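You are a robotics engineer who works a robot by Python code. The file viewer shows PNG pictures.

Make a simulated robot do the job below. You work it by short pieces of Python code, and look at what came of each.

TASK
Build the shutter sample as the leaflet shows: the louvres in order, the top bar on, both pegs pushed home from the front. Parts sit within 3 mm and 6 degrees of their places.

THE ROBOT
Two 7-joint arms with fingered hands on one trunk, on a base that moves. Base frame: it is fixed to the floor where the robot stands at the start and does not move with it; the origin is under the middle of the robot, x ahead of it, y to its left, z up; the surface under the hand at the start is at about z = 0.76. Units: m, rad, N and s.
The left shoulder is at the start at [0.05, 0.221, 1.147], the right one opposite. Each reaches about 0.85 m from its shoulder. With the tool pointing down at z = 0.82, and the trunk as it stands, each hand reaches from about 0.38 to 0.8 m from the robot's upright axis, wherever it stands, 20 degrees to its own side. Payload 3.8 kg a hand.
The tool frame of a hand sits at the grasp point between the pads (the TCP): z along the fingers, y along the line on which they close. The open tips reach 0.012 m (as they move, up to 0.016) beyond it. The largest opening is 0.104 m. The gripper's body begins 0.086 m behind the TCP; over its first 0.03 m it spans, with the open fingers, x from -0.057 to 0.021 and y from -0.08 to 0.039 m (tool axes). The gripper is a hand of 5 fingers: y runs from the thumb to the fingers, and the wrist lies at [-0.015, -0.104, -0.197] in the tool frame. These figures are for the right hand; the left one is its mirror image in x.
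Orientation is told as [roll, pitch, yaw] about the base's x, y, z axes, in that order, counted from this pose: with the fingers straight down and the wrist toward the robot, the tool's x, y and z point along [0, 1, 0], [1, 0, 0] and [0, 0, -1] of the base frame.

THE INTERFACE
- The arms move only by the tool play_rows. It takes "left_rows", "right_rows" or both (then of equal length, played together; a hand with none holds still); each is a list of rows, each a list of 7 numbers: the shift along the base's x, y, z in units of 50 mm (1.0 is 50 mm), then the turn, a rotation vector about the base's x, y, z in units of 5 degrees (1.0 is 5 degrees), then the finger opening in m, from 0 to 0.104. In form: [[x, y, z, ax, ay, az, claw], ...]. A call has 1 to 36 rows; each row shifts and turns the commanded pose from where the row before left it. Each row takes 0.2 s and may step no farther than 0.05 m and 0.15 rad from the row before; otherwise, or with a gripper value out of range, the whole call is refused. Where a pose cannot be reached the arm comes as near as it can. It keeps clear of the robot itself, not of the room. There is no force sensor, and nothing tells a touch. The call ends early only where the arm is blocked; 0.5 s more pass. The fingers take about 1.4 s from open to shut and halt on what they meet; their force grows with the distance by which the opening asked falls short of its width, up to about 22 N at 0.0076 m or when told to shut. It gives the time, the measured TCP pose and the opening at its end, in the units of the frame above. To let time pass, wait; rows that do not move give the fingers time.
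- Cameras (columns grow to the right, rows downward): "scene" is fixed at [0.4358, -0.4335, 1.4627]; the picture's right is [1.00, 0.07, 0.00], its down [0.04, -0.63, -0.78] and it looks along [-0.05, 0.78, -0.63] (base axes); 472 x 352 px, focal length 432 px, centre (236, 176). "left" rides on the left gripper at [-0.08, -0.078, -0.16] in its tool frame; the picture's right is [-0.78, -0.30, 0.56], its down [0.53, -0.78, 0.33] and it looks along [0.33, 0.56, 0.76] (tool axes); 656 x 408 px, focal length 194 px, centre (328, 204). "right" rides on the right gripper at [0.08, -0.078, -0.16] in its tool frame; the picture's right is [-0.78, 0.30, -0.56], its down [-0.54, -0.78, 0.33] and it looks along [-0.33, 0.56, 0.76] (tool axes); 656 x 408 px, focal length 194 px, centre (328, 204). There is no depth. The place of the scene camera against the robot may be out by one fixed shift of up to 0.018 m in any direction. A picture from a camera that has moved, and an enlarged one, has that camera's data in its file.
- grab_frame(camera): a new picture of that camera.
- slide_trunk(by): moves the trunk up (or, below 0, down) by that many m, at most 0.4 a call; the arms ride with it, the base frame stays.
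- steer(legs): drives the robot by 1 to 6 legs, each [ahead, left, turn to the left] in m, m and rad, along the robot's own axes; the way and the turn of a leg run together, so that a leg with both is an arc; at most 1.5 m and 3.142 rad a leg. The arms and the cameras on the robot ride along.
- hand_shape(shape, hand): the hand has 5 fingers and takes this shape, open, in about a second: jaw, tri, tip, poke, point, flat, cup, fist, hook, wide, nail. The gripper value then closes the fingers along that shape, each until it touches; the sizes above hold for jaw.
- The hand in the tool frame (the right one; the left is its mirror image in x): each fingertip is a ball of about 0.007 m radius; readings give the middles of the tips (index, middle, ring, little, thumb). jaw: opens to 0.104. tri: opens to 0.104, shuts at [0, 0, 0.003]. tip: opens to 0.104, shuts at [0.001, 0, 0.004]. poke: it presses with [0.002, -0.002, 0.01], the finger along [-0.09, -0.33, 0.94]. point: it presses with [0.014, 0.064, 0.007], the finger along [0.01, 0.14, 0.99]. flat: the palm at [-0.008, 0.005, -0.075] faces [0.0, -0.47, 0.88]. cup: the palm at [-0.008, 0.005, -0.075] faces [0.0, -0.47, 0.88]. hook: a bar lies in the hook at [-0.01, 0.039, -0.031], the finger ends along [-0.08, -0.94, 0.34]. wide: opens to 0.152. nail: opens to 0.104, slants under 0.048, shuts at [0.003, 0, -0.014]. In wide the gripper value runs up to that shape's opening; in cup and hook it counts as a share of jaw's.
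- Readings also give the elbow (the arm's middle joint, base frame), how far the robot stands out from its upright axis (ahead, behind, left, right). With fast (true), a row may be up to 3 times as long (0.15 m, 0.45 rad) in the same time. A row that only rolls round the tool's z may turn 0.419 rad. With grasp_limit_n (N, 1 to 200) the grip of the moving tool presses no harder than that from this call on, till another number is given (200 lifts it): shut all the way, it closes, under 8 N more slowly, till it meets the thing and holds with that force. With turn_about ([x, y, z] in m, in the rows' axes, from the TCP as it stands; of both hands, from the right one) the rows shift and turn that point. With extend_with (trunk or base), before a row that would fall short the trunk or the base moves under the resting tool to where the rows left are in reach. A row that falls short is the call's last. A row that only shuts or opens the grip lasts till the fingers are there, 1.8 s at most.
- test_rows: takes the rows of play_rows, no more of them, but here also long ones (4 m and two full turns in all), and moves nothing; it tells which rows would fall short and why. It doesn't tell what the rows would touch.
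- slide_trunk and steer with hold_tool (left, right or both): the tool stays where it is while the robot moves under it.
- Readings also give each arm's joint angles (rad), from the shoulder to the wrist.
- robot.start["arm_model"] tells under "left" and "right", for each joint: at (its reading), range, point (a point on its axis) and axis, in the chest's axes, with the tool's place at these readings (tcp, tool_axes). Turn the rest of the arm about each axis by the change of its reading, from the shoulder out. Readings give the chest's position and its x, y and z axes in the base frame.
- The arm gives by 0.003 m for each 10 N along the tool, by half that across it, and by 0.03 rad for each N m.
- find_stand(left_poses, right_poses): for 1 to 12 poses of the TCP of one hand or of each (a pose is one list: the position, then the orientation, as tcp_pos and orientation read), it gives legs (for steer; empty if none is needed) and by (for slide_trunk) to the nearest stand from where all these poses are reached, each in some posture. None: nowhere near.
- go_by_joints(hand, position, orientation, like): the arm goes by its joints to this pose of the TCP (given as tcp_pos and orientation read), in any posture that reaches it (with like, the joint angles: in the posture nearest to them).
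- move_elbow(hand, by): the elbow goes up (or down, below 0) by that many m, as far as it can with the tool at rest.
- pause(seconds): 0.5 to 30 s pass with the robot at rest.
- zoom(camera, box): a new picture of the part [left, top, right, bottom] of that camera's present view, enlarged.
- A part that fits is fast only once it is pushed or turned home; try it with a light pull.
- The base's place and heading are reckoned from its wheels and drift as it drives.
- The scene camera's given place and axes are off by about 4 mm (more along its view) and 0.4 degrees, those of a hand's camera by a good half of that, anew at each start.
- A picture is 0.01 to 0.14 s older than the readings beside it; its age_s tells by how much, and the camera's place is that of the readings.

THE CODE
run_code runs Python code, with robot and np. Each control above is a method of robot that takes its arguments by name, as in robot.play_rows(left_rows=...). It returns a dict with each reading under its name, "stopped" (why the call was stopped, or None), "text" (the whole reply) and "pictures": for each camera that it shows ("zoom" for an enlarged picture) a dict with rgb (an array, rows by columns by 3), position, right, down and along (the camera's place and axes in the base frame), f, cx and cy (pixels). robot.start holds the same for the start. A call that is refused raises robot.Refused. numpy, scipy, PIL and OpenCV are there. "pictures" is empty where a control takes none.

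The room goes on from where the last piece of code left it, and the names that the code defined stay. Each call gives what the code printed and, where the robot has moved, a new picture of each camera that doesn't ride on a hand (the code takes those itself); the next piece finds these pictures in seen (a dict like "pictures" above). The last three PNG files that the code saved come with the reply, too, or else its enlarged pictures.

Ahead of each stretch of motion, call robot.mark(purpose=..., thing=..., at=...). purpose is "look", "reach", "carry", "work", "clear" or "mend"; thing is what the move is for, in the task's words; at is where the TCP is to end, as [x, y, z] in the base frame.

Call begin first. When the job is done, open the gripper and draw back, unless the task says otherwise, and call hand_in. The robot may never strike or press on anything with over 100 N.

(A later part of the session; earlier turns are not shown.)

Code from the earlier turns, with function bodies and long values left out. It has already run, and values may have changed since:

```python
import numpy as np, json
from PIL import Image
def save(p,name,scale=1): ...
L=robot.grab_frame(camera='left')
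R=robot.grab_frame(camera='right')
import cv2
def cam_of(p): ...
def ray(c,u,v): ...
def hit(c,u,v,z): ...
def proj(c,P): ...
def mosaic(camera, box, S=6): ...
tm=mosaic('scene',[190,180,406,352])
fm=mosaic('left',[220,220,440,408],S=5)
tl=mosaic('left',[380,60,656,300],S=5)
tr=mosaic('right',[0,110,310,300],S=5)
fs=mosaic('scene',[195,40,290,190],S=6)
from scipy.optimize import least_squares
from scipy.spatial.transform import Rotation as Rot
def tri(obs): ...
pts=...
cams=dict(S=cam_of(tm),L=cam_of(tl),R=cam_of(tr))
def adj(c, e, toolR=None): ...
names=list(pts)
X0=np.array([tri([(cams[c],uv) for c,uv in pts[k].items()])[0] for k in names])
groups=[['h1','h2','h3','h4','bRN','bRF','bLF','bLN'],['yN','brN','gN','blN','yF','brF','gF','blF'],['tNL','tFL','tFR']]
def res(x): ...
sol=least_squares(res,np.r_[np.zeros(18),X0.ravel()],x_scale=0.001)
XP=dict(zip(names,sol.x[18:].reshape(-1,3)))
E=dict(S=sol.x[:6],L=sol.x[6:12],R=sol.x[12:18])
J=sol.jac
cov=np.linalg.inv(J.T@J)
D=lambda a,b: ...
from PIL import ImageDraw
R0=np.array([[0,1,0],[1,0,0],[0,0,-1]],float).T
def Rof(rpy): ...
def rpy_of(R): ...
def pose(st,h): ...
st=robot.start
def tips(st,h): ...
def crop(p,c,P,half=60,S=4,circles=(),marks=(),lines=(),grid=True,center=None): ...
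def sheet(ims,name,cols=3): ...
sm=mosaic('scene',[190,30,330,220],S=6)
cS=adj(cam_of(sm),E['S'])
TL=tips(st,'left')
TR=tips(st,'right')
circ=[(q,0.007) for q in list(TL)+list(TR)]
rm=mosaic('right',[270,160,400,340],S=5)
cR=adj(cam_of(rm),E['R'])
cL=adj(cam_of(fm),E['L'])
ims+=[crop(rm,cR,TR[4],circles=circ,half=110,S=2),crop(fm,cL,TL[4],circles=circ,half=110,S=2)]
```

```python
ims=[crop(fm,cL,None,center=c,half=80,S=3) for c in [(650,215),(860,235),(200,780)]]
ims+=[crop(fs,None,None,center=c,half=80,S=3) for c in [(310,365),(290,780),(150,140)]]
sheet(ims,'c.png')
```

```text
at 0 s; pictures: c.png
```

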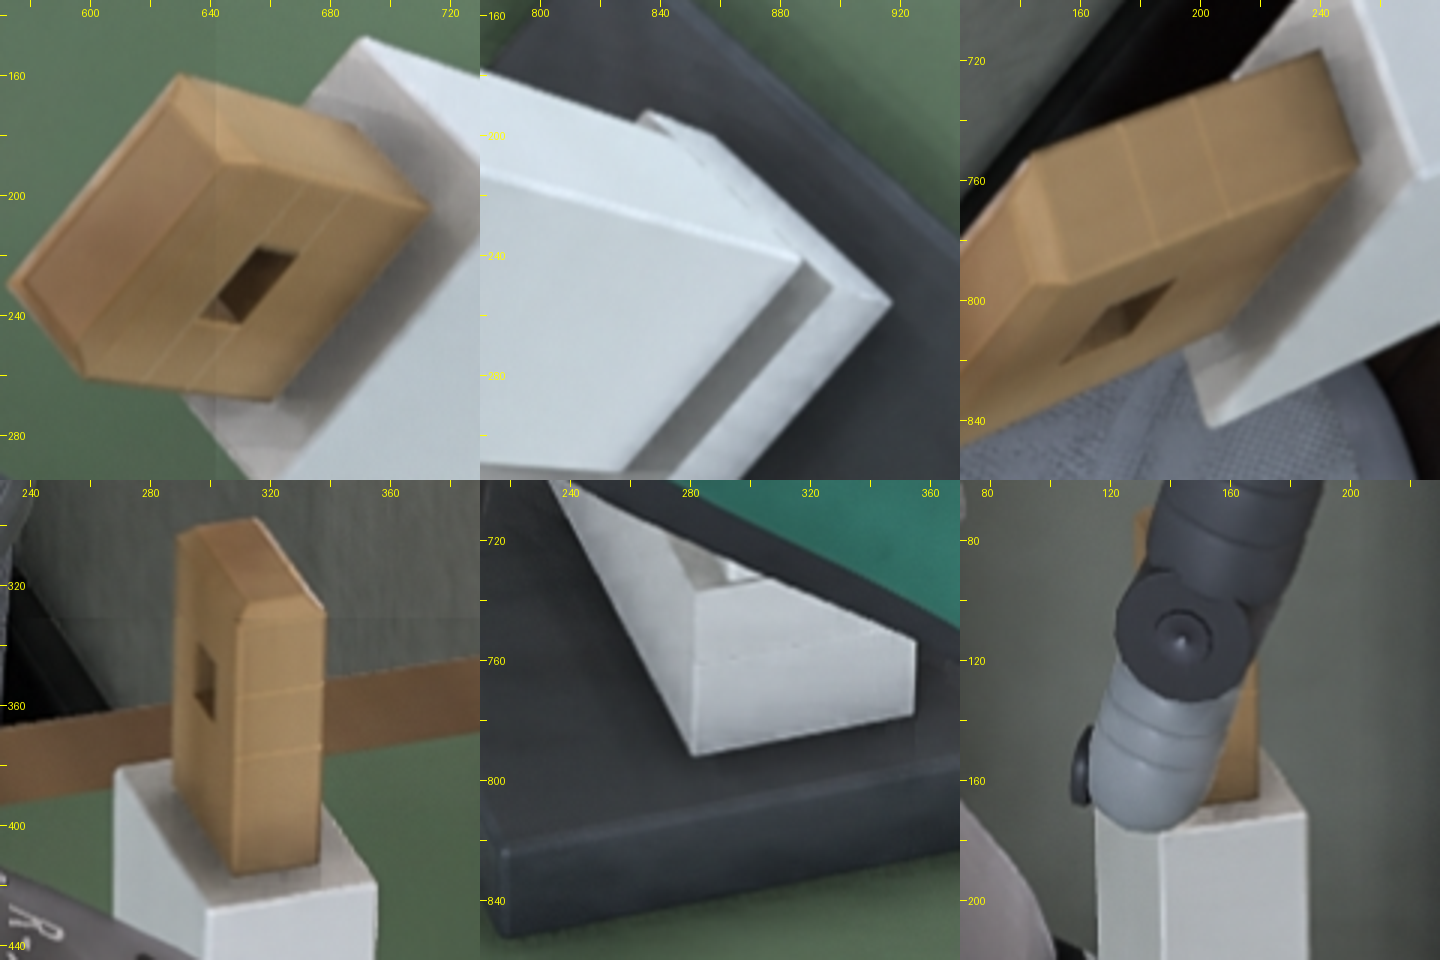

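```python
FP=dict(x=0.45,y=0.6,yaw=0.37,zr=0.81,zb=0.78,z0=0.762,zp=0.96,zt=1.0,zh0=0.978,zh1=0.986,p=0.0475,s=0.115,a=0.019,b=0.014,c=0.018,l=0.135,t=0.007,k=0.012,hw=0.0045,bl=0.15,bf=0.055,bb=0.055)
def fW(F,q):
    cy,sy=np.cos(F['yaw']),np.sin(F['yaw']); q=np.asarray(q,float)
    return np.stack([F['x']+cy*q[...,0]-sy*q[...,1],F['y']+sy*q[...,0]+cy*q[...,1],q[...,2]],-1)
def fL(F,P):
    cy,sy=np.cos(F['yaw']),np.sin(F['yaw']); P=np.asarray(P,float); dx=P[...,0]-F['x']; dy=P[...,1]-F['y']
    return np.stack([cy*dx+sy*dy,-sy*dx+cy*dy,P[...,2]],-1)
fobs=[]
def addf(cam,key,lst,sig=1.5):
    for e,uv in lst: fobs.append((cam,key,compile(e,'e','eval'),np.array(uv,float),sig,e))
addf(cam_of(fm),'L',[('0,1.5*p,zr',(558,578)),('0,.5*p,zr',(625,499)),('0,-1.5*p,zr',(765.5,337))],1.0)
addf(cam_of(fm),'L',[('b,-s-a,zp',(691.5,147)),('-b,-s-a,zp',(743,203)),('-b,-s+a,zp',(659,301)),('-b,-s-a,zr',(887,241)),('-b,-s+a,zr',(828,311)),
('-c,-l,zr',(897.5,250.5)),('-c,-l,zb',(917,255.5)),('c,-l,zr',(836,191.5)),('b,s-a,zp',(248,683)),('-b,s-a,zp',(273,758)),('-b,s+a,zp',(204,842)),('-b,s-a,zr',(535,648)),('b,s-a,zr',(508,597)),
('-t,-s-k,zp',(713,204)),('-t,-s+k,zp',(661,268)),('t,-s-k,zp',(689,176.5)),('-t,-s-k,zt',(643,189)),('-t,-s+k,zt',(598,260.5)),('t,-s-k,zt',(630,159.5)),('t,-s+k,zt',(572.5,229.5)),
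('-t,-s-hw,zh1',(656,217.5)),('-t,-s-hw,zh0',(669.5,219)),('-t,-s+hw,zh0',(650.5,243)),('-t,-s+hw,zh1',(637,241)),
('-t,s-k,zp',(253.5,753.5)),('t,s-k,zp',(240,716)),('-t,s+k,zp',(194,817)),('-t,s-k,zt',(153,795)),('t,s-k,zt',(143,752)),
('-t,s-hw,zh1',(172,801)),('-t,s-hw,zh0',(192,793)),('-t,s+hw,zh0',(174,814)),('-t,s+hw,zh1',(153,821))])
addf(cam_of(fm),'L',[('bb,-bl,zb',(822,134)),('-bf,-bl,zb',(1000,295)),('-bf,bl,zb',(555,796)),('bb,bl,zb',(443,582))],3)
addf(cam_of(fs),'S',[('-b,-s+a,zp',(268,382)),('-b,-s-a,zp',(298.5,427.5)),('b,-s-a,zp',(355.5,419)),('-b,s-a,zp',(137,177.5)),('b,s-a,zp',(185.5,171)),
('-t,-s-k,zp',(307,416.5)),('t,-s-k,zp',(336.5,412)),('-t,-s+k,zp',(287,386)),('-t,-s-k,zt',(309,331)),('t,-s-k,zt',(338.5,328)),
('-t,-s+hw,zh1',(296,338.5)),('-t,-s-hw,zh1',(302,348)),('-t,-s-hw,zh0',(301.5,365.5)),('-t,-s+hw,zh0',(295,356)),
('-c,-l,zr',(281.5,737)),('-c,-l,zb',(281,791.5)),('c,-l,zb',(354.5,778)),('-bf,-bl,zb',(218,825)),('-bf,-bl,z0',(219,852)),('t,s-k,zp',(169.5,166))])
known=[(cam_of(sm),'S',TL[0],(489,238),3),(cam_of(sm),'S',TL[4],(163,217.5),3),(cam_of(sm),'S',TR[4],(128,940.5),4)]
fk=list(FP)
def res2(x):
    r=list(res(x[:18+3*len(names)])); E=dict(S=x[:6],L=x[6:12],R=x[12:18]); F=dict(zip(fk,x[18+3*len(names):]))
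    cache={}
    for cam,key,e,uv,sig,_ in fobs:
        if id(cam) not in cache: cache[id(cam)]=adj(cam,E[key])
        r+=list((proj(cache[id(cam)],fW(F,eval(e,{},F)))-uv)/sig)
    for cam,key,P,uv,sig in known: r+=list((proj(adj(cam,E[key]),P)-uv)/sig)
    return np.array(r)
sol2=least_squares(res2,np.r_[sol.x,[FP[k] for k in fk]],x_scale=0.001)
x=sol2.x; print(sol2.cost,len(sol2.fun)); print(x[:18].reshape(3,6))
E=dict(S=x[:6],L=x[6:12],R=x[12:18]); XP=dict(zip(names,x[18:18+3*len(names)].reshape(-1,3))); F=dict(zip(fk,x[18+3*len(names):]))
sd=np.sqrt(np.diag(np.linalg.inv(sol2.jac.T@sol2.jac)))
for k,s_ in zip(fk,sd[-len(fk):]): print(k,round(F[k],4),round(s_,4))
for k in names: print(k,XP[k])
print(sd[:24])
for cam,key,e,uv,sig,es in fobs:
    r=proj(adj(cam,E[key]),fW(F,eval(e,{},F)))-uv
    if np.abs(r).max()>2: print(key,es,r)
print(sol2.fun[-6:])
print('pitch',D('h1','h4')/3,'len',D('yN','yF'),D('blN','blF'),'w',D('y_NL','y_NR'),D('bl_NL','bl_NR'),'body',D('y_NL','y_FL'),D('bl_NL','bl_FL'),'bar',D('bRN','bLN'),D('bRN','bRF'))
```

```text
140.4196650752177 321
[[ 0.0033 -0.0096 -0.0022  0.0042 -0.001  -0.0034]
 [ 0.0003 -0.0009  0.0021  0.0002 -0.0013  0.0008]
 [ 0.0003 -0.0004  0.0009  0.0007  0.0017  0.0021]]
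x 0.3571 0.0008
y 0.5818 0.0027
yaw 0.3755 0.0019
zr 0.8113 0.0022
zb 0.7808 0.0023
z0 0.7649 0.0025
zp 0.9603 0.0015
zt 0.9976 0.0013
zh0 0.9782 0.0014
zh1 0.9857 0.0014
p 0.0476 0.0003
s 0.1175 0.0007
a 0.0195 0.0002
b 0.0115 0.0002
c 0.0167 0.0003
l 0.1368 0.0008
t 0.0058 0.0001
k 0.0129 0.0002
hw 0.0045 0.0002
bl 0.1485 0.001
bf 0.0488 0.0005
bb 0.0486 0.001
h1 [0.5479 0.3152 0.7968]
h2 [0.5654 0.2708 0.7967]
h3 [0.5828 0.2266 0.7967]
h4 [0.6004 0.1822 0.7967]
yN [0.3119 0.2618 0.7839]
brN [0.3394 0.192  0.7839]
gN [0.3667 0.1225 0.7839]
blN [0.394  0.0533 0.784 ]
yF [0.4705 0.3244 0.7837]
brF [0.4979 0.2553 0.7837]
gF [0.5255 0.1859 0.7836]
blF [0.5531 0.1167 0.7836]
tNL [0.2883 0.2975 0.7699]
tFL [0.5644 0.4068 0.7698]
tFR [0.7103 0.0382 0.7699]
bRN [0.6092 0.1158 0.7969]
bRF [0.6401 0.1275 0.7967]
bLF [0.5394 0.3818 0.7968]
bLN [0.5085 0.3692 0.7969]
y_NL [0.3141 0.2865 0.785 ]
y_NR [0.331  0.2442 0.7842]
y_FL [0.4514 0.341  0.7851]
y_FR [0.4685 0.2987 0.7841]
bl_NL [0.3966 0.079  0.784 ]
bl_NR [0.4132 0.0364 0.7841]
bl_FL [0.5337 0.1333 0.784 ]
bl_FR [0.5508 0.0913 0.784 ]
[0.0017 0.0015 0.0035 0.0017 0.0018 0.0014 0.0012 0.0013 0.001  0.0013 0.0015 0.0016 0.0014 0.0012 0.0009 0.0021 0.0022 0.0019 0.0011 0.0017 0.0021 0.0011
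 0.0016 0.0021]
L -b,-s-a,zp [-1.1043 -2.2404]
L b,s-a,zp [-3.1877  1.9078]
L -b,s+a,zp [-3.0309  1.8188]
L -t,-s-k,zt [12.2477 -0.7284]
L -t,-s+k,zt [-2.7715  0.3452]
L t,-s+k,zt [-2.1373  0.1823]
L -t,s+k,zp [12.5111 -7.2037]
L -bf,bl,zb [-3.1586  1.1691]
[ 0.5242  0.731   0.0648  0.1136  0.1253 -0.4358]
pitch 0.04765861633478454 len 0.17048658905110115 0.17128097177627116 w 0.04555038579798414 0.04566099891174913 body 0.1477210767819858 0.14749686781802893 bar 0.27265488633096385 0.03302383904855799
at 0 s; pictures: none, as the robot has not moved
```

```python
fobs=[o for o in fobs if not (o[1]=='L' and o[5] in('-t,-s-k,zt','-t,s+k,zp'))]
sol2=least_squares(res2,sol2.x,x_scale=0.001); x=sol2.x; print(sol2.cost)
E=dict(S=x[:6],L=x[6:12],R=x[12:18]); XP=dict(zip(names,x[18:18+3*len(names)].reshape(-1,3))); F=dict(zip(fk,x[18+3*len(names):]))
print({k:round(v,4) for k,v in F.items()}); print(x[:18].reshape(3,6))
def ortho(p,c,C,ex,ey,half=(0.03,0.03),res_=0.000125,tick=0.005):
    nx,ny=int(2*half[0]/res_),int(2*half[1]/res_)
    gx,gy=np.meshgrid((np.arange(nx)+.5)*res_-half[0],half[1]-(np.arange(ny)+.5)*res_)
    P=np.asarray(C)+gx[...,None]*np.asarray(ex)+gy[...,None]*np.asarray(ey)
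    uv=proj(c,P).astype(np.float32)-0.5
    im=Image.fromarray(cv2.remap(np.asarray(p['rgb']).astype(np.uint8),uv[...,0],uv[...,1],cv2.INTER_CUBIC))
    d=ImageDraw.Draw(im)
    for g in np.arange(-int(half[0]/tick),int(half[0]/tick)+1):
        X=(g*tick+half[0])/res_; d.line([X,0,X,8],fill=(255,255,0))
        if g%2==0: d.text((X-6,9),'%g'%round(g*tick*1000,1),fill=(255,255,0))
        for g2 in np.arange(-int(half[1]/tick),int(half[1]/tick)+1):
            Y=(half[1]-g2*tick)/res_; d.ellipse([X-.7,Y-.7,X+.7,Y+.7],fill=(255,0,0) if (g==0 or g2==0) else (255,255,0))
    for g in np.arange(-int(half[1]/tick),int(half[1]/tick)+1):
        Y=(half[1]-g*tick)/res_; d.line([0,Y,8,Y],fill=(255,255,0))
        if g%2==0: d.text((9,Y-5),'%g'%round(g*tick*1000,1),fill=(255,255,0))
    return im
yaw=F['yaw']; U=np.array([np.cos(yaw),np.sin(yaw),0]); V=np.array([-np.sin(yaw),np.cos(yaw),0]); Z=np.array([0,0,1.])
cS=adj(cam_of(tm),E['S']); cLt=adj(cam_of(tl),E['L']); cRt=adj(cam_of(tr),E['R'])
ims=[ortho(tr,cRt,XP['yN']+0.01*U,-V,U),ortho(tm,cS,XP['blN']+0.01*U,-V,U),ortho(fm,cL,fW(F,[0,F['p'],F['zr']]),-V,U),
ortho(tr,cRt,XP['h1']+0.02*V+0.01*V,-V,U,half=(0.03,0.03)),ortho(tm,cS,XP['h4']-0.045*V,-V,U),ortho(tm,cS,XP['h3']-0.024*V,-V,U)]
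sheet(ims,'o.png')
```

```text
49.41742177739415
{'x': np.float64(0.3573), 'y': np.float64(0.582), 'yaw': np.float64(0.3753), 'zr': np.float64(0.8114), 'zb': np.float64(0.7806), 'z0': np.float64(0.7647), 'zp': np.float64(0.9599), 'zt': np.float64(0.9971), 'zh0': np.float64(0.9784), 'zh1': np.float64(0.9859), 'p': np.float64(0.0477), 's': np.float64(0.1175), 'a': np.float64(0.0194), 'b': np.float64(0.0116), 'c': np.float64(0.0167), 'l': np.float64(0.1369), 't': np.float64(0.0059), 'k': np.float64(0.0127), 'hw': np.float64(0.0045), 'bl': np.float64(0.1486), 'bf': np.float64(0.0488), 'bb': np.float64(0.0486)}
[[ 0.003  -0.0099 -0.0023  0.0037 -0.0006 -0.0037]
 [-0.     -0.001   0.002  -0.     -0.0012  0.0009]
 [ 0.0003 -0.0004  0.0009  0.0009  0.0016  0.002 ]]
at 0 s; pictures: o.png
```

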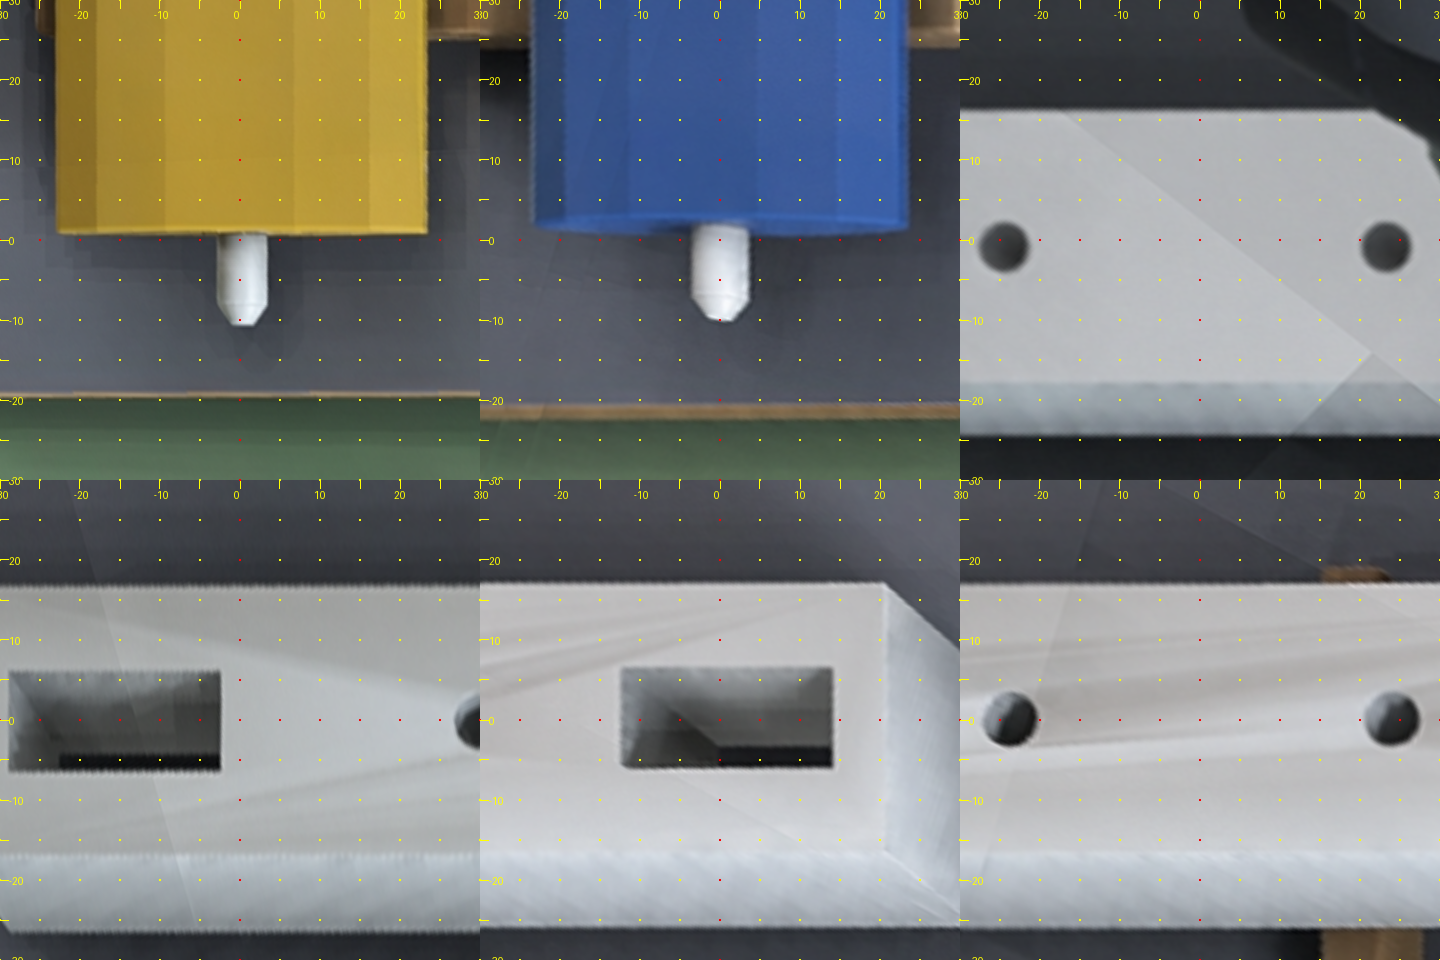

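```python
AM=robot.start['arm_model']
def fk_(h,q,st=None,all_=False):
    st=st or robot.start; m=AM[h]; R=np.eye(3); t=np.zeros(3); P=[];A=[]
    for i in range(7):
        p=R@np.array(m['point'][i])+t; a=R@np.array(m['axis'][i]); a/=np.linalg.norm(a)
        P.append(p);A.append(a)
        Q=Rot.from_rotvec(a*(q[i]-m['at'][i])).as_matrix(); R=Q@R; t=Q@(t-p)+p
    C=np.array(st['chest axes']).T; c=np.array(st['chest position'])
    pos=c+C@(R@np.array(m['tcp'])+t); Rt=C@R@np.array(m['tool_axes']).T
    if all_: return pos,Rt,c+np.array(P)@C.T,np.array(A)@C.T
    return pos,Rt
def ik(h,p,R,q0,st=None,it=60):
    q=np.array(q0,float); rg=np.array(AM[h]['range']); mid=rg.mean(1); hw=(rg[:,1]-rg[:,0])/2
    for _ in range(it):
        pos,Rt,P,A=fk_(h,q,st,True)
        e=np.r_[p-pos,0.3*Rot.from_matrix(R@Rt.T).as_rotvec()]
        J=np.vstack([np.cross(A,pos-P).T,0.3*A.T])
        Ji=J.T@np.linalg.inv(J@J.T+1e-5*np.eye(6))
        g=-0.15*((q-mid)/hw)**5
        dq=Ji@e+(np.eye(7)-Ji@J)@g
        n=np.abs(dq).max()
        if n>0.3: dq*=0.3/n
        q=np.clip(q+dq,rg[:,0]+0.02,rg[:,1]-0.02)
    pos,Rt,P,A=fk_(h,q,st,True)
    return q,np.linalg.norm(p-pos)+0.3*np.linalg.norm(Rot.from_matrix(R@Rt.T).as_rotvec()),np.minimum(q-rg[:,0],rg[:,1]-q).min(),P[3]
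def Rdown(yw): return Rof([0,0,yw])
LC={k:(XP[k+'N']+XP[k+'F'])/2 for k in ['y','br','g','bl']}
for k in LC:
    d=XP[k+'F']-XP[k+'N']; print(k,LC[k],np.degrees(np.arctan2(d[1],d[0])))
qR0=st['right_joint angles']; qL0=st['left_joint angles']
Rpick=Rdown(yaw+np.pi/2)
qp={}
for k in LC:
    r=ik('right',LC[k],Rpick,qR0); qp[k]=r[0]; print('pick',k,r)
qi={}
for i,v in enumerate([1.5,.5,-.5,-1.5]):
    r=ik('left',fW(F,[0,v*F['p'],0.94]),Rdown(yaw),qL0); qi[i]=r[0]; print('ins',v,r)
for v in (1,-1):
    print('peg L',v,ik('left',fW(F,[-0.03,v*F['s'],0.99]),Rdown(yaw-np.pi/2),qL0))
    print('peg R',v,ik('right',fW(F,[-0.03,v*F['s'],0.99]),Rdown(yaw+np.pi/2),qR0))
print('bar',ik('left',(XP['h2']+XP['h3'])/2,Rdown(yaw),qL0))
```

```text
y [0.3913 0.2932 0.7837] 21.576503645885698
br [0.4188 0.2236 0.7837] 21.777419758454656
g [0.4462 0.1542 0.7837] 21.77790267712179
bl [0.4737 0.085  0.7837] 21.730745559215393
pick y (array([ 1.2638, -0.3814, -1.3148,  0.3787, -1.493 ,  1.0524, -2.982 ]), np.float64(0.5532680671960328), np.float64(0.020000000000000018), array([ 0.2889, -0.0861,  1.0423]))
pick br (array([ 1.2583, -0.2839, -1.357 ,  0.7415, -1.5435,  1.1227, -2.982 ]), np.float64(0.4265844647664529), np.float64(0.020000000000000018), array([ 0.2984, -0.1118,  1.0347]))
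pick g (array([ 1.2369, -0.0794, -1.3023,  0.9125, -1.5484,  1.1857, -2.982 ]), np.float64(0.4381073410987817), np.float64(0.020000000000000018), array([ 0.3114, -0.1698,  1.0232]))
pick bl (array([ 1.2183,  0.0538, -1.2183,  0.9455, -1.5453,  1.2693, -2.982 ]), np.float64(0.4731889705937786), np.float64(0.020000000000000018), array([ 0.3139, -0.2093,  1.0185]))
ins 1.5 (array([-0.3405,  0.8595,  1.0986,  1.7634,  1.0502, -1.4427, -0.1186]), np.float64(1.7141318200128953e-06), np.float64(0.5644564149706439), array([-0.0162,  0.4593,  0.991 ]))
ins 0.5 (array([-0.3597,  0.8434,  1.0412,  1.9051,  1.0168, -1.4445,  0.0229]), np.float64(1.8093965538954494e-06), np.float64(0.5626725467122831), array([-0.0201,  0.4559,  0.9877]))
ins -0.5 (array([-0.369 ,  0.8511,  0.9694,  2.0254,  0.9768, -1.4473,  0.169 ]), np.float64(2.0902387942128816e-06), np.float64(0.4878630841307574), array([-0.0195,  0.4565,  0.9883]))
ins -1.5 (array([-0.368 ,  0.8867,  0.8814,  2.1245,  0.934 , -1.4505,  0.3245]), np.float64(2.662854261731451e-06), np.float64(0.3887977533747904), array([-0.014 ,  0.4616,  0.9936]))
peg L 1 (array([-0.0332,  1.5347,  0.4422,  0.7153,  1.9568, -1.9871, -1.9011]), np.float64(0.0011922479329785746), np.float64(0.020000000000000018), array([0.0777, 0.5132, 1.1459]))
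peg R 1 (array([ 1.6989, -0.3814, -0.9679,  0.0549, -1.2557,  0.9858, -2.982 ]), np.float64(1.1343622471159853), np.float64(0.020000000000000018), array([ 0.3131, -0.09  ,  1.1617]))
peg L -1 (array([-0.3132,  1.2782,  0.8001,  1.694 ,  1.9568, -1.6859, -1.141 ]), np.float64(3.4488153819623087e-06), np.float64(0.3212767113678432), array([0.0414, 0.5066, 1.082 ]))
peg R -1 (array([ 1.6382, -0.3814, -1.0454,  0.3333, -1.3528,  1.2152, -2.982 ]), np.float64(0.7055716264828571), np.float64(0.020000000000000018), array([ 0.3129, -0.0889,  1.1439]))
bar (array([ 0.5953,  0.5969, -0.5228,  1.7291,  0.2401, -1.4073,  0.8909]), np.float64(2.09418837048107e-06), np.float64(0.5998372354911796), array([0.1836, 0.3728, 0.9352]))
at 0 s; pictures: none, as the robot has not moved
```

```python
rng=np.random.default_rng(0)
def allik(h,p,R,n=30,st=None):
    rg=np.array(AM[h]['range']); out=[]
    for _ in range(n):
        q,e,m,el=ik(h,p,R,rng.uniform(rg[:,0],rg[:,1]),st,it=80)
        if e<1e-3 and not any(np.abs(q-o[0]).max()<0.5 for o in out): out.append((q,m,el))
    return sorted(out,key=lambda o:-o[1])
for k in ['y','bl']:
  for h in ['right','left']:
    for dy in [np.pi/2,-np.pi/2]:
        print(k,h,round(np.degrees(yaw+dy)))
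        for q,m,el in allik(h,LC[k],Rdown(yaw+dy),n=16): print('    ',q.round(2),round(m,2),el.round(2))
```

```text
y right 112
y right -68
y left 112
     [ 1.67  0.91 -2.03  1.93 -1.85  1.77 -0.11] 0.24 [0.25 0.43 1.13]
     [ 0.25 -0.36  0.13  1.93  2.04  1.96 -1.73] 0.05 [0.11 0.12 0.88]
     [ 0.25 -0.32  0.1   1.93 -1.07 -1.99  1.43] 0.02 [0.11 0.13 0.88]
     [ 1.43  0.96 -1.74  1.93  1.16 -1.9   2.98] 0.02 [0.23 0.44 1.09]
y left -68
     [-0.08  0.98  0.05  1.95  1.49 -1.23 -1.  ] 0.56 [0.04 0.46 0.98]
     [-0.08  1.11 -0.02  1.95 -1.56  1.11  2.15] 0.56 [0.05 0.48 1.01]
     [ 1.04  1.5  -1.37  1.95 -1.18  0.73  2.05] 0.56 [0.09 0.51 1.12]
     [-0.74  1.77  0.29  1.95  2.22 -0.57 -1.24] 0.42 [0.12 0.51 1.17]
     [ 2.04 -0.23  2.42  1.95  1.75  1.36  0.28] 0.14 [0.33 0.17 1.22]
bl right 112
     [ 1.45  0.22 -1.7   1.19 -1.12  0.99  1.93] 0.62 [ 0.33 -0.26  1.07]
     [ 1.1   0.17 -1.13  1.19  1.48 -1.3  -1.14] 0.57 [ 0.3  -0.24  0.99]
bl right -68
     [ 1.57 -0.28 -1.97  1.03 -1.87  1.74 -0.58] 0.12 [ 0.32 -0.11  1.1 ]
bl left 112
     [ 1.68  0.14 -2.05  1.28 -1.5   1.75 -0.07] 0.26 [0.34 0.23 1.13]
bl left -68
     [ 0.52  0.52 -0.53  1.8   1.01 -1.3  -0.6 ] 0.7 [0.17 0.35 0.92]
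     [ 0.63  0.65 -0.7   1.8  -2.02  1.18  2.61] 0.39 [0.19 0.38 0.94]
     [ 1.29  0.89 -1.54  1.8  -1.68  0.73  2.77] 0.23 [0.24 0.43 1.06]
at 0 s; pictures: none, as the robot has not moved
```

```python
def fake(u,v,hd):
    Rz=Rot.from_euler('z',hd).as_matrix(); s=robot.start
    return {'chest position':u*U+v*V+Rz@np.array(s['chest position']),'chest axes':(Rz@np.array(s['chest axes']).T).T}
def W(u,v,z): return u*U+v*V+z*Z
def uvz(P): P=np.asarray(P); return np.stack([P@U,P@V,P@Z],-1)
cS=adj(cam_of(tm),E['S'])
pegA=[hit(cS,593,256,0.786),hit(cS,654,340,0.775)]; pegB=[hit(cS,750,833,0.786),hit(cS,884,849,0.775)]
print(uvz(pegA),uvz(pegB),uvz(fW(F,[0,0,0])),[uvz(LC[k]) for k in LC])
qB=np.array([1.1,0.17,-1.13,1.19,1.48,-1.3,-1.14])
def RL_from_RR(RR): return np.stack([RR[:,1],-RR[:,2],-RR[:,0]],1)
def RR_from_RL(RL): return np.stack([-RL[:,2],RL[:,0],-RL[:,1]],1)
for (bu,bv) in [(0,0.2),(0,0.27),(-0.04,0.25)]:
    s=fake(bu,bv,yaw); print('stand',bu,bv)
    for k in ['y','bl']: r=ik('right',LC[k],Rpick,qB,s); print(' pick',k,r[0].round(2),round(r[1],3),round(r[2],2),uvz(r[3]).round(2))
    for v in [1.5,-1.5]: r=ik('left',fW(F,[0,v*F['p'],0.94]),Rdown(yaw),qL0,s); print(' ins',v,r[0].round(2),round(r[1],3),round(r[2],2),uvz(r[3]).round(2))
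    for v in (1,-1): r=ik('right',fW(F,[-0.015,v*F['s'],0.99]),Rdown(yaw+np.pi/2),qB,s); print(' pegR',v,r[0].round(2),round(r[1],3),round(r[2],2),uvz(r[3]).round(2))
    r=ik('right',pegA[0],Rdown(yaw),qB,s); print(' pegA',r[0].round(2),round(r[1],3),round(r[2],2))
    r=ik('right',pegB[0],Rdown(yaw+1.2),qB,s); print(' pegB',r[0].round(2),round(r[1],3),round(r[2],2))
    for h,q in (('left',qL0),('right',qB)):
        r=ik(h,(XP['h2']+XP['h3'])/2,Rdown(yaw),q,s); print(' bar',h,r[0].round(2),round(r[1],3),round(r[2],2))
        r=ik(h,fW(F,[0,0,1.02]),Rdown(yaw),r[0],s); print(' barput',h,r[0].round(2),round(r[1],3),round(r[2],2))
```

```text
[[0.5708 0.0622 0.786 ]
 [0.5804 0.0255 0.775 ]] [[ 0.5209 -0.1774  0.786 ]
 [ 0.5616 -0.1883  0.775 ]] [0.5457 0.4105 0.    ] [array([0.4715, 0.1293, 0.7837]), array([0.4716, 0.0546, 0.7837]), array([ 0.4717, -0.0201,  0.7837]), array([ 0.4719, -0.0945,  0.7837])]
stand 0 0.2
 pick y [ 0.94  0.69 -1.03  1.63  1.49 -1.15 -0.9 ] 0.0 0.85 [ 0.23 -0.19  0.99]
 pick bl [ 0.78  1.04 -0.79  1.47  1.8  -1.32 -1.41] 0.0 0.69 [ 0.17 -0.26  1.03]
 ins 1.5 [ 0.87  1.06 -0.6   1.95  0.89 -1.36  0.64] 0.0 0.56 [0.17 0.67 1.05]
 ins -1.5 [ 1.22  0.8  -1.04  1.96  0.76 -1.49  0.98] 0.0 0.52 [0.25 0.61 1.06]
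 pegR 1 [ 1.72 -0.38 -1.17  0.17  1.62 -1.19 -0.82] 0.28 0.02 [0.31 0.11 1.16]
 pegR -1 [ 1.52  0.21 -1.16  1.24  1.63 -1.32 -0.61] 0.0 0.61 [ 0.34 -0.05  1.1 ]
 pegA [ 0.86  0.65 -0.97  1.71  0.44 -1.22  0.9 ] 0.0 0.78
 pegB [ 0.78  1.01 -0.65  1.23  1.75 -1.27 -1.31] 0.0 0.74
 bar left [ 1.34 -0.38 -1.34  0.35  0.52 -1.01  1.05] 0.107 0.02
 barput left [ 1.57  1.04 -1.21  1.96  1.09 -1.41  0.89] 0.0 0.56
 bar right [ 0.97  0.64 -0.96  1.5   0.57 -1.12  0.74] 0.0 0.88
 barput right [ 1.83 -0.29 -1.5   0.98  1.03 -1.48  1.28] 0.0 0.11
stand 0 0.27
 pick y [ 0.88  0.83 -0.95  1.64  1.59 -1.19 -1.04] 0.0 0.82 [ 0.21 -0.15  1.  ]
 pick bl [ 0.79  1.08 -0.75  1.31  1.86 -1.41 -1.59] 0.0 0.6 [ 0.16 -0.2   1.04]
 ins 1.5 [ 1.05  0.95 -0.83  1.98  0.82 -1.43  0.81] 0.0 0.53 [0.21 0.72 1.05]
 ins -1.5 [ 1.35  0.62 -1.2   1.88  0.75 -1.53  1.12] 0.0 0.48 [0.29 0.64 1.07]
 pegR 1 [ 1.71 -0.38 -1.23  0.38  1.7  -1.22 -0.8 ] 0.073 0.02 [0.31 0.18 1.16]
 pegR -1 [ 1.48  0.4  -1.12  1.38  1.68 -1.36 -0.66] 0.0 0.65 [ 0.33 -0.04  1.1 ]
 pegA [ 0.81  0.81 -0.9   1.73  0.55 -1.12  0.81] 0.0 0.78
 pegB [ 0.86  0.98 -0.64  0.95  1.77 -1.39 -1.51] 0.0 0.62
 bar left [ 1.39 -0.38 -1.15  0.05  0.35 -0.94  1.04] 0.376 0.02
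 barput left [ 2.95 -0.38 -0.77  0.05  1.64 -0.85 -2.98] 1.714 0.02
 bar right [ 0.93  0.77 -0.9   1.49  0.68 -1.04  0.62] 0.0 0.97
 barput right [ 1.82 -0.02 -1.5   1.32  1.03 -1.51  1.33] 0.0 0.38
stand -0.04 0.25
 pick y [ 0.97  0.69 -0.98  1.45  1.58 -1.22 -1.08] 0.0 0.78 [ 0.2  -0.14  1.  ]
 pick bl [ 0.94  0.94 -0.83  1.15  1.8  -1.44 -1.58] 0.0 0.56 [ 0.16 -0.19  1.03]
 ins 1.5 [ 1.07  0.88 -0.8   1.81  0.82 -1.39  0.69] 0.0 0.62 [0.19 0.68 1.04]
 ins -1.5 [ 1.31  0.59 -1.11  1.74  0.72 -1.48  0.98] 0.0 0.53 [0.25 0.61 1.06]
 pegR 1 [ 1.73 -0.38 -1.04  0.08  1.55 -1.24 -0.96] 0.228 0.02 [0.27 0.16 1.17]
 pegR -1 [ 1.53  0.24 -1.12  1.1   1.67 -1.38 -0.78] 0.0 0.63 [ 0.3  -0.01  1.11]
 pegA [ 0.91  0.68 -0.94  1.55  0.55 -1.11  0.76] 0.0 0.89
 pegB [ 1.04  0.83 -0.7   0.75  1.69 -1.41 -1.54] 0.0 0.6
 bar left [ 1.38 -0.38 -1.12  0.05  0.31 -0.94  1.  ] 0.344 0.02
 barput left [ 0.71  2.55  1.53  0.05  2.84 -1.99 -2.98] 1.804 0.02
 bar right [ 1.03  0.62 -0.93  1.28  0.67 -1.02  0.57] 0.0 0.99
 barput right [ 1.79 -0.16 -1.45  1.03  0.98 -1.46  1.19] 0.0 0.24
at 0 s; pictures: none, as the robot has not moved
```

```python
s0=adj(cam_of(robot.start['pictures']['scene']),E['S'])
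print('cabinet foot',uvz(hit(s0,60,167,0)),uvz(hit(s0,140,155,0)))
print('table edge',uvz(hit(s0,180,250,0.762)),uvz(hit(s0,208,350,0.762)))
L0=L['pictures']['left']; R0p=R['pictures']['right']
cl0=adj(cam_of(L0),E['L']); cr0=adj(cam_of(R0p),E['R'])
print('table left edge',uvz(hit(cl0,394/1.5,450/1.5,0.762)),uvz(hit(cl0,458/1.5,608/1.5,0.762)))
for zz in (0.15,0.25,0.35): print('base front',zz,hit(cr0,225/1.5,490/1.5,zz),hit(cr0,360/1.5,530/1.5,zz),hit(cr0,100/1.5,560/1.5,zz))
print('button',tri([(cl0,(920/1.5,520/1.5)),(cr0,(175/1.5,577/1.5))]))
ims=[ortho(tm,cS,W(0.535,-0.181,0.785),-V,U,half=(0.035,0.035),res_=0.00015),ortho(tl,cLt,W(0.535,-0.181,0.785),-V,U,half=(0.035,0.035),res_=0.00015),ortho(tr,cRt,W(0.535,-0.181,0.785),-V,U,half=(0.035,0.035),res_=0.00015),
ortho(tm,cS,W(0.575,0.048,0.785),-V,U,half=(0.035,0.035),res_=0.00015),ortho(tl,cLt,W(0.575,0.048,0.785),-V,U,half=(0.035,0.035),res_=0.00015),ortho(tr,cRt,W(0.575,0.048,0.785),-V,U,half=(0.035,0.035),res_=0.00015)]
sheet(ims,'o.png')
ortho(tr,cRt,W(0.52,0.0,0.779),-V,U,half=(0.22,0.16),res_=0.00035,tick=0.02).save('plan.png')
```

```text
cabinet foot [-0.1128  1.5588  0.    ] [0.3287 1.5419 0.    ]
table edge [0.3245 0.0765 0.762 ] [ 0.3248 -0.1647  0.762 ]
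table left edge [0.7944 0.6645 0.762 ] [0.5025 0.6665 0.762 ]
base front 0.15 [0.2055 0.1593 0.15  ] [ 0.2057 -0.2018  0.15  ] [0.0454 0.2764 0.15  ]
base front 0.25 [0.2191 0.1568 0.25  ] [ 0.2193 -0.1707  0.25  ] [0.0739 0.2629 0.25  ]
base front 0.35 [0.2328 0.1542 0.35  ] [ 0.2329 -0.1396  0.35  ] [0.1025 0.2494 0.35  ]
button (array([0.0774, 0.139 , 0.2643]), [array([1.2, 1. ]), array([ 0.6, -1.1])])
at 0 s; pictures: o.png, plan.png
```

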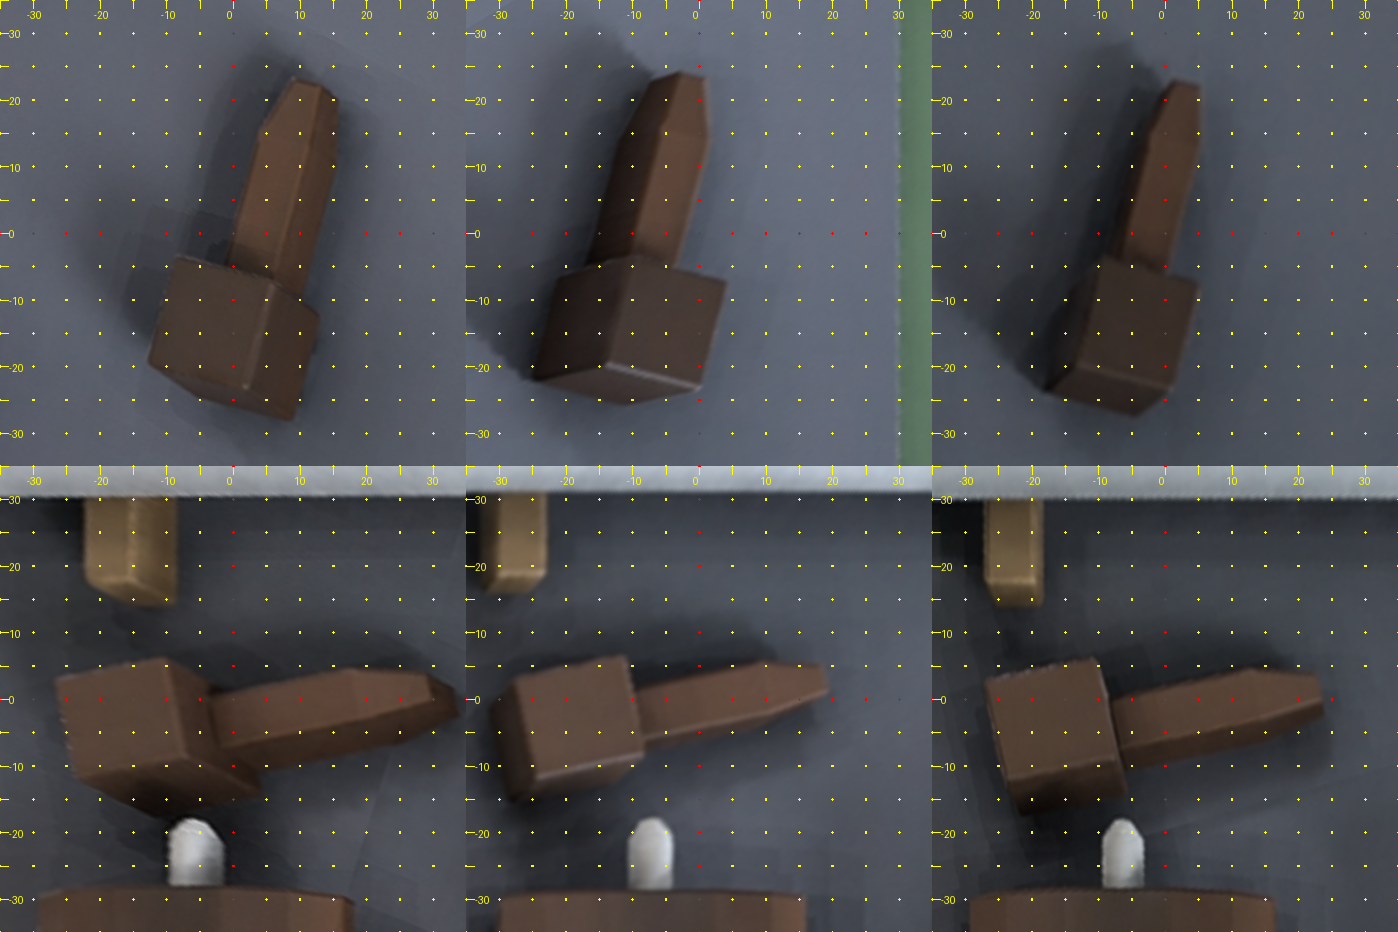

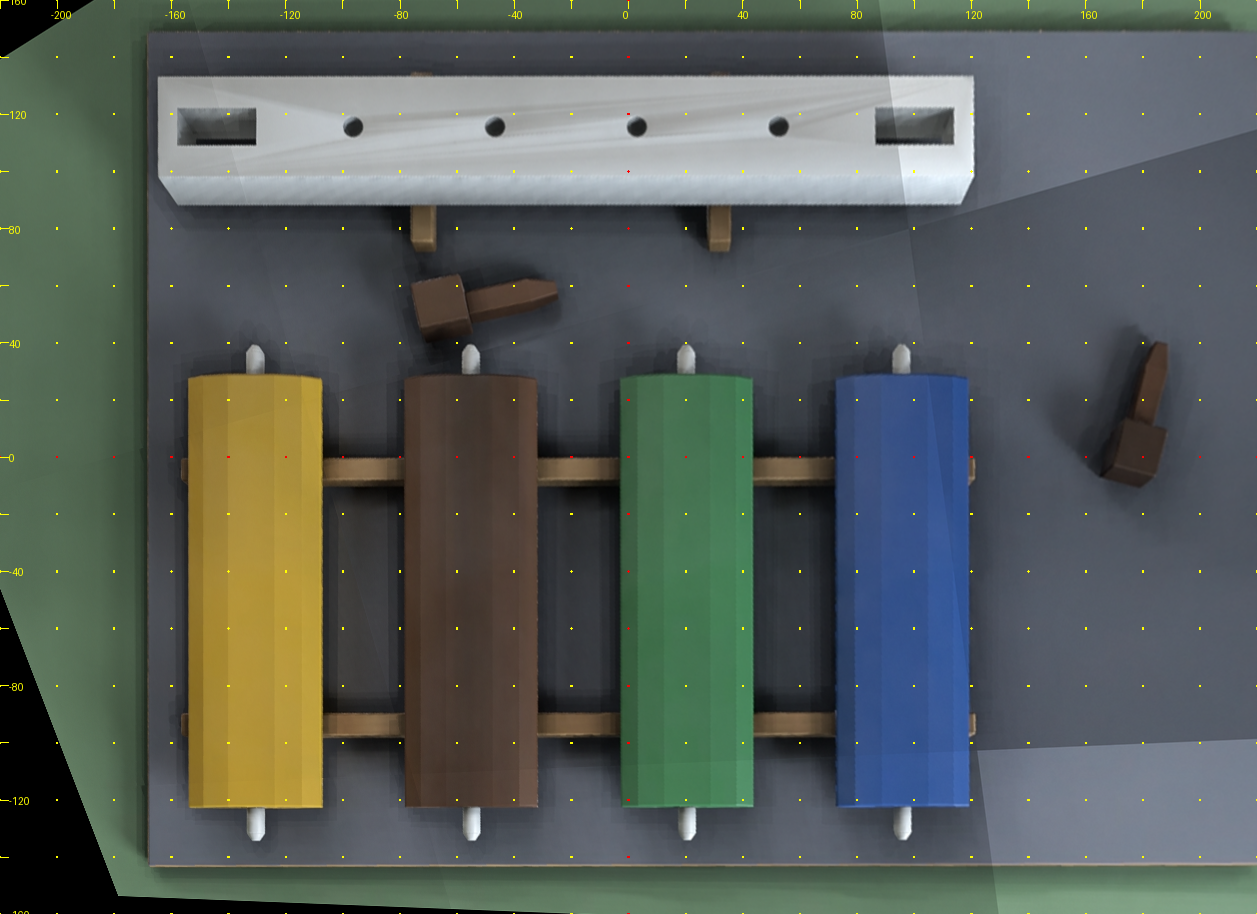

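```python
s=fake(0,0.28,yaw)
qpk=ik('right',LC['g'],Rpick,qB,s)[0]; qin=ik('left',fW(F,[0,0,0.97]),Rdown(yaw),qL0,s)[0]
print(qpk.round(2),qin.round(2))
res_h=[]
for ly in [-90,-70,-50,-30]:
  for tilt in [0,25,45]:
    for tdir in ([0] if tilt==0 else [60,100,140,180]):
        # left tool orientation: yaw ly (relative), top of louvre tilted toward tdir
        ax=np.cross(Z,np.cos(np.radians(tdir))*U+np.sin(np.radians(tdir))*V)
        RL=Rot.from_rotvec(ax*np.radians(tilt)).as_matrix()@Rdown(yaw+np.radians(ly)); RR=RR_from_RL(RL)
        pR=W(0.45,0.22,0.95); pL=pR+0.055*RR[:,0]
        a=ik('right',pR,RR,qpk,s,it=40); b=ik('left',pL,RL,qin,s,it=40)
        print(ly,tilt,tdir,'R',a[0].round(1),round(a[1],3),round(a[2],2),'ang',round(np.degrees(Rot.from_matrix(RR@Rpick.T).magnitude())),'L',b[0].round(1),round(b[1],3),round(b[2],2),'ang',round(np.degrees(Rot.from_matrix(RL@Rdown(yaw).T).magnitude())))
```

```text
[ 0.78  1.04 -0.78  1.46  1.8  -1.33 -1.42] [ 1.37  0.8  -1.13  1.95  0.86 -1.5   1.02]
-90 0 0 R [ 0.   0.7 -0.3  2.1  1.9 -0.4  0.3] 0.0 0.43 ang 120 L [ 1.5  0.5 -1.2  1.7  1.7 -1.3 -0.4] 0.0 0.72 ang 90
-90 25 60 R [ 0.7  1.2 -0.9  2.2  1.1 -0.4  1.5] 0.0 0.27 ang 116 L [ 1.2  0.5 -0.9  1.6  1.9 -1.2 -0.6] 0.0 0.76 ang 93
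-90 25 100 R [ 0.6  1.2 -0.8  2.2  1.  -0.2  1.4] 0.0 0.27 ang 104 L [ 1.2  0.7 -1.   1.9  1.8 -1.  -0.7] 0.0 0.59 ang 93
-90 25 140 R [ 0.1  0.8 -0.3  2.1  1.9 -0.4 -0. ] 0.0 0.39 ang 100 L [ 1.3  0.8 -1.2  2.1  1.4 -0.8 -0.4] 0.0 0.39 ang 93
-90 25 180 R [-0.   0.3 -0.1  1.9  2.  -0.8 -0.4] 0.0 0.59 ang 107 L [ 1.5  0.6 -1.3  2.1  1.2 -1.1 -0.2] 0.0 0.39 ang 93
-90 45 60 R [ 0.9  1.1 -0.9  2.2  1.2 -1.   1.6] 0.0 0.28 ang 116 L [ 0.9  0.4 -0.6  1.5  2.  -1.3 -0.8] 0.0 0.68 ang 98
-90 45 100 R [ 0.6  1.1 -0.7  2.3  0.8 -0.7  1.3] 0.0 0.18 ang 94 L [ 0.7  0.7 -0.7  1.9  2.  -0.9 -1.1] 0.0 0.57 ang 98
-90 45 140 R [ 0.1  0.9 -0.4  2.2  1.9 -0.3 -0.2] 0.0 0.34 ang 86 L [ 1.4  1.  -1.5  2.3  1.1 -0.3 -0.3] 0.0 0.2 ang 98
-90 45 180 R [ 0.1  0.1  0.   1.8  2.1 -1.1 -0.8] 0.0 0.51 ang 98 L [ 1.5  0.6 -1.4  2.4  0.7 -1.1 -0. ] 0.0 0.15 ang 98
-70 0 0 R [ 0.2  0.6 -0.2  1.8  2.  -1.   0.2] 0.0 0.7 ang 109 L [ 1.5  0.5 -1.2  1.9  1.4 -1.2  0.1] 0.0 0.66 ang 70
-70 25 60 R [ 0.6  1.  -0.7  2.   1.9 -0.8  0.7] 0.0 0.56 ang 109 L [ 1.2  0.6 -0.9  1.8  1.7 -1.1 -0.2] 0.0 0.73 ang 74
-70 25 100 R [ 0.6  1.  -0.6  2.   1.9 -0.7  0.5] 0.0 0.52 ang 95 L [ 1.2  0.8 -1.1  2.1  1.5 -0.8 -0.1] 0.0 0.45 ang 74
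-70 25 140 R [ 0.3  0.8 -0.4  1.9  2.  -0.8  0. ] 0.0 0.58 ang 88 L [ 1.3  0.8 -1.2  2.2  1.  -0.8  0.2] 0.0 0.26 ang 74
-70 25 180 R [ 0.2  0.4 -0.1  1.8  2.  -1.1 -0.3] 0.0 0.76 ang 93 L [ 1.5  0.6 -1.3  2.2  0.9 -1.2  0.3] 0.0 0.28 ang 74
-70 45 60 R [ 1.   1.  -0.9  1.9  1.7 -1.1  1.1] 0.0 0.57 ang 112 L [ 0.9  0.5 -0.7  1.7  1.9 -1.1 -0.4] 0.0 0.86 ang 82
-70 45 100 R [ 0.9  1.  -0.8  2.1  1.5 -0.9  0.8] 0.0 0.43 ang 87 L [ 0.8  0.9 -0.8  2.1  1.9 -0.5 -0.7] 0.0 0.43 ang 82
-70 45 140 R [ 0.5  1.  -0.5  2.   1.9 -0.6 -0. ] 0.0 0.47 ang 73 L [ 1.1  1.  -1.3  2.4  0.4 -0.4  0.5] 0.0 0.11 ang 82
-70 45 180 R [ 0.3  0.3 -0.1  1.7  2.1 -1.2 -0.6] 0.0 0.74 ang 82 L [ 1.4  0.6 -1.4  2.4  0.3 -1.2  0.4] 0.0 0.08 ang 82
-50 0 0 R [ 0.5  0.5 -0.3  1.5  2.1 -1.4  0.1] 0.0 0.63 ang 100 L [ 1.6  0.5 -1.3  2.   1.2 -1.3  0.6] 0.0 0.56 ang 50
-50 25 60 R [ 0.7  0.7 -0.6  1.6  2.  -1.3  0.6] 0.0 0.72 ang 104 L [ 1.3  0.7 -1.   1.9  1.5 -1.   0.4] 0.0 0.6 ang 56
-50 25 100 R [ 0.8  0.8 -0.6  1.7  2.  -1.2  0.4] 0.0 0.78 ang 89 L [ 1.2  0.8 -1.1  2.2  1.1 -0.8  0.5] 0.0 0.33 ang 56
-50 25 140 R [ 0.7  0.7 -0.5  1.7  2.  -1.2  0. ] 0.0 0.79 ang 79 L [ 1.3  0.8 -1.2  2.3  0.7 -1.   0.7] 0.0 0.17 ang 56
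-50 25 180 R [ 0.5  0.5 -0.3  1.5  2.1 -1.4 -0.2] 0.0 0.65 ang 80 L [ 1.5  0.6 -1.4  2.3  0.6 -1.3  0.8] 0.0 0.21 ang 56
-50 45 60 R [ 1.   0.8 -0.8  1.6  1.9 -1.4  0.9] 0.0 0.63 ang 111 L [ 1.   0.7 -0.8  1.8  1.7 -1.   0.1] 0.0 0.71 ang 66
-50 45 100 R [ 1.1  0.8 -0.9  1.8  1.8 -1.3  0.6] 0.0 0.74 ang 83 L [ 1.1  1.  -1.2  2.2  1.1 -0.2  0.5] 0.0 0.3 ang 66
-50 45 140 R [ 0.8  0.8 -0.7  1.8  1.8 -1.1  0. ] 0.0 0.67 ang 63 L [ 0.9  0.9 -1.2  2.5 -0.  -0.7  1. ] 0.0 0.05 ang 66
-50 45 180 R [ 0.5  0.5 -0.3  1.6  2.1 -1.3 -0.5] 0.0 0.67 ang 66 L [ 1.3  0.6 -1.5  2.4 -0.  -1.4  0.7] 0.0 0.07 ang 66
-30 0 0 R [ 0.8  0.4 -0.6  1.1  2.2 -1.7  0. ] 0.0 0.3 ang 94 L [ 1.7  0.5 -1.4  2.   1.1 -1.4  1. ] 0.0 0.52 ang 30
-30 25 60 R [ 0.9  0.5 -0.7  1.2  2.1 -1.7  0.4] 0.0 0.35 ang 102 L [ 1.3  0.7 -1.1  2.   1.2 -1.2  0.9] 0.0 0.53 ang 39
-30 25 100 R [ 1.   0.6 -0.8  1.3  2.1 -1.6  0.2] 0.0 0.42 ang 86 L [ 1.2  0.8 -1.1  2.3  0.8 -1.   1. ] 0.0 0.26 ang 39
-30 25 140 R [ 1.   0.6 -0.7  1.3  2.1 -1.5 -0. ] 0.0 0.46 ang 73 L [ 1.3  0.7 -1.2  2.4  0.4 -1.2  1.1] 0.0 0.13 ang 39
-30 25 180 R [ 0.9  0.5 -0.6  1.2  2.1 -1.6 -0.3] 0.0 0.39 ang 71 L [ 1.6  0.5 -1.5  2.3  0.5 -1.5  1.2] 0.0 0.2 ang 39
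-30 45 60 R [ 1.1  0.6 -0.9  1.2  2.1 -1.7  0.7] 0.0 0.33 ang 112 L [ 1.1  0.7 -0.9  1.9  1.5 -1.   0.7] 0.0 0.61 ang 54
-30 45 100 R [ 1.2  0.6 -1.1  1.4  2.  -1.6  0.4] 0.0 0.44 ang 84 L [ 0.9  1.  -1.   2.3  0.6 -0.6  1.1] 0.0 0.2 ang 54
-30 45 140 R [ 1.1  0.7 -0.9  1.6  1.9 -1.4  0. ] 0.0 0.59 ang 58 L [ 0.9  0.8 -1.2  2.5 -0.2 -1.   1.3] 0.004 0.02 ang 54
-30 45 180 R [ 0.9  0.6 -0.6  1.4  2.1 -1.5 -0.5] 0.0 0.5 ang 54 L [ 1.1  0.4 -1.5  2.4 -0.3 -1.6  0.9] 0.0 0.11 ang 54
at 0 s; pictures: none, as the robot has not moved
```

```python
robot.mark(purpose='reach',thing='green louvre',at=[float(v) for v in LC['g']])
st=robot.steer(legs=[[-0.0525,0.2767,0.3733]])
print(st['text'])
```

```text
time: 2.5
left_tcp_pos: [0.1187, 0.8017, 1.0772]
left_orientation: [-0.001, 0.001, 0.36]
left_opening: 0.1037
left_shape: jaw
left_fingertips: [[-0.0056, 0.0576, 0.004], [0.0106, 0.0585, 0.0036], [0.0272, 0.0599, -0.0005], [0.0429, 0.0564, -0.0187], [0.0007, -0.0596, 0.0024]]
left_joint angles: [0.367, 0.953, 0.628, 2.114, 1.131, -1.946, 0.14]
left_elbow: [-0.162, 0.7299, 1.0002]
right_tcp_pos: [0.2848, 0.4512, 1.0634]
right_orientation: [0.0, 0.002, 0.361]
right_opening: 0.1037
right_shape: jaw
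right_fingertips: [[0.0055, 0.0572, 0.0031], [-0.011, 0.0588, 0.0037], [-0.0281, 0.0591, -0.0004], [-0.0425, 0.0564, -0.0202], [0.0002, -0.0589, 0.0022]]
right_joint angles: [1.792, 0.305, -1.297, 1.972, -2.046, 1.841, -1.614]
right_elbow: [0.315, 0.1087, 1.1795]
trunk travel left (down, up): [-0.225, 0.231]
robot x, y, heading: [-0.099, 0.2562, 0.363]
stands out: [0.504, 0.357, 0.537, 0.343]
chest position: [-0.0872, 0.2568, 1.1526]
chest axes: [[0.9262, 0.3494, -0.1415], [-0.3528, 0.9357, 0.0009], [0.1327, 0.0491, 0.9899]]
at 3 s; pictures: scene
```

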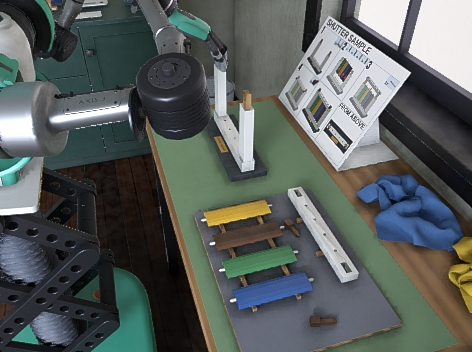

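```python
def boxof(camera,P,margin=12):
    base=robot.grab_frame(camera=camera)['pictures'][camera]; H,W_=base['rgb'].shape[:2]
    uv=proj(cam_of(base),np.array(P)); 
    return [int(max(0,uv[:,0].min()-margin)),int(max(0,uv[:,1].min()-margin)),int(min(W_,uv[:,0].max()+margin)),int(min(H,uv[:,1].max()+margin))]
fbox=fW(F,np.array([[a,b,c] for a in(-.05,.05) for b in (-.15,.15) for c in (0.76,1.0)]))
st1=st
r1=mosaic('right',boxof('right',fbox),S=4); l1=mosaic('left',boxof('left',fbox),S=5); s1=mosaic('scene',[195,30,280,190],S=6)
save(r1,'r1.png'); save(l1,'l1.png'); save(s1,'s1.png')
print(r1['rgb'].shape,l1['rgb'].shape)
```

```text
(912, 1060, 3) (1065, 1395, 3)
at 3 s; pictures: r1.png, l1.png, s1.png
```

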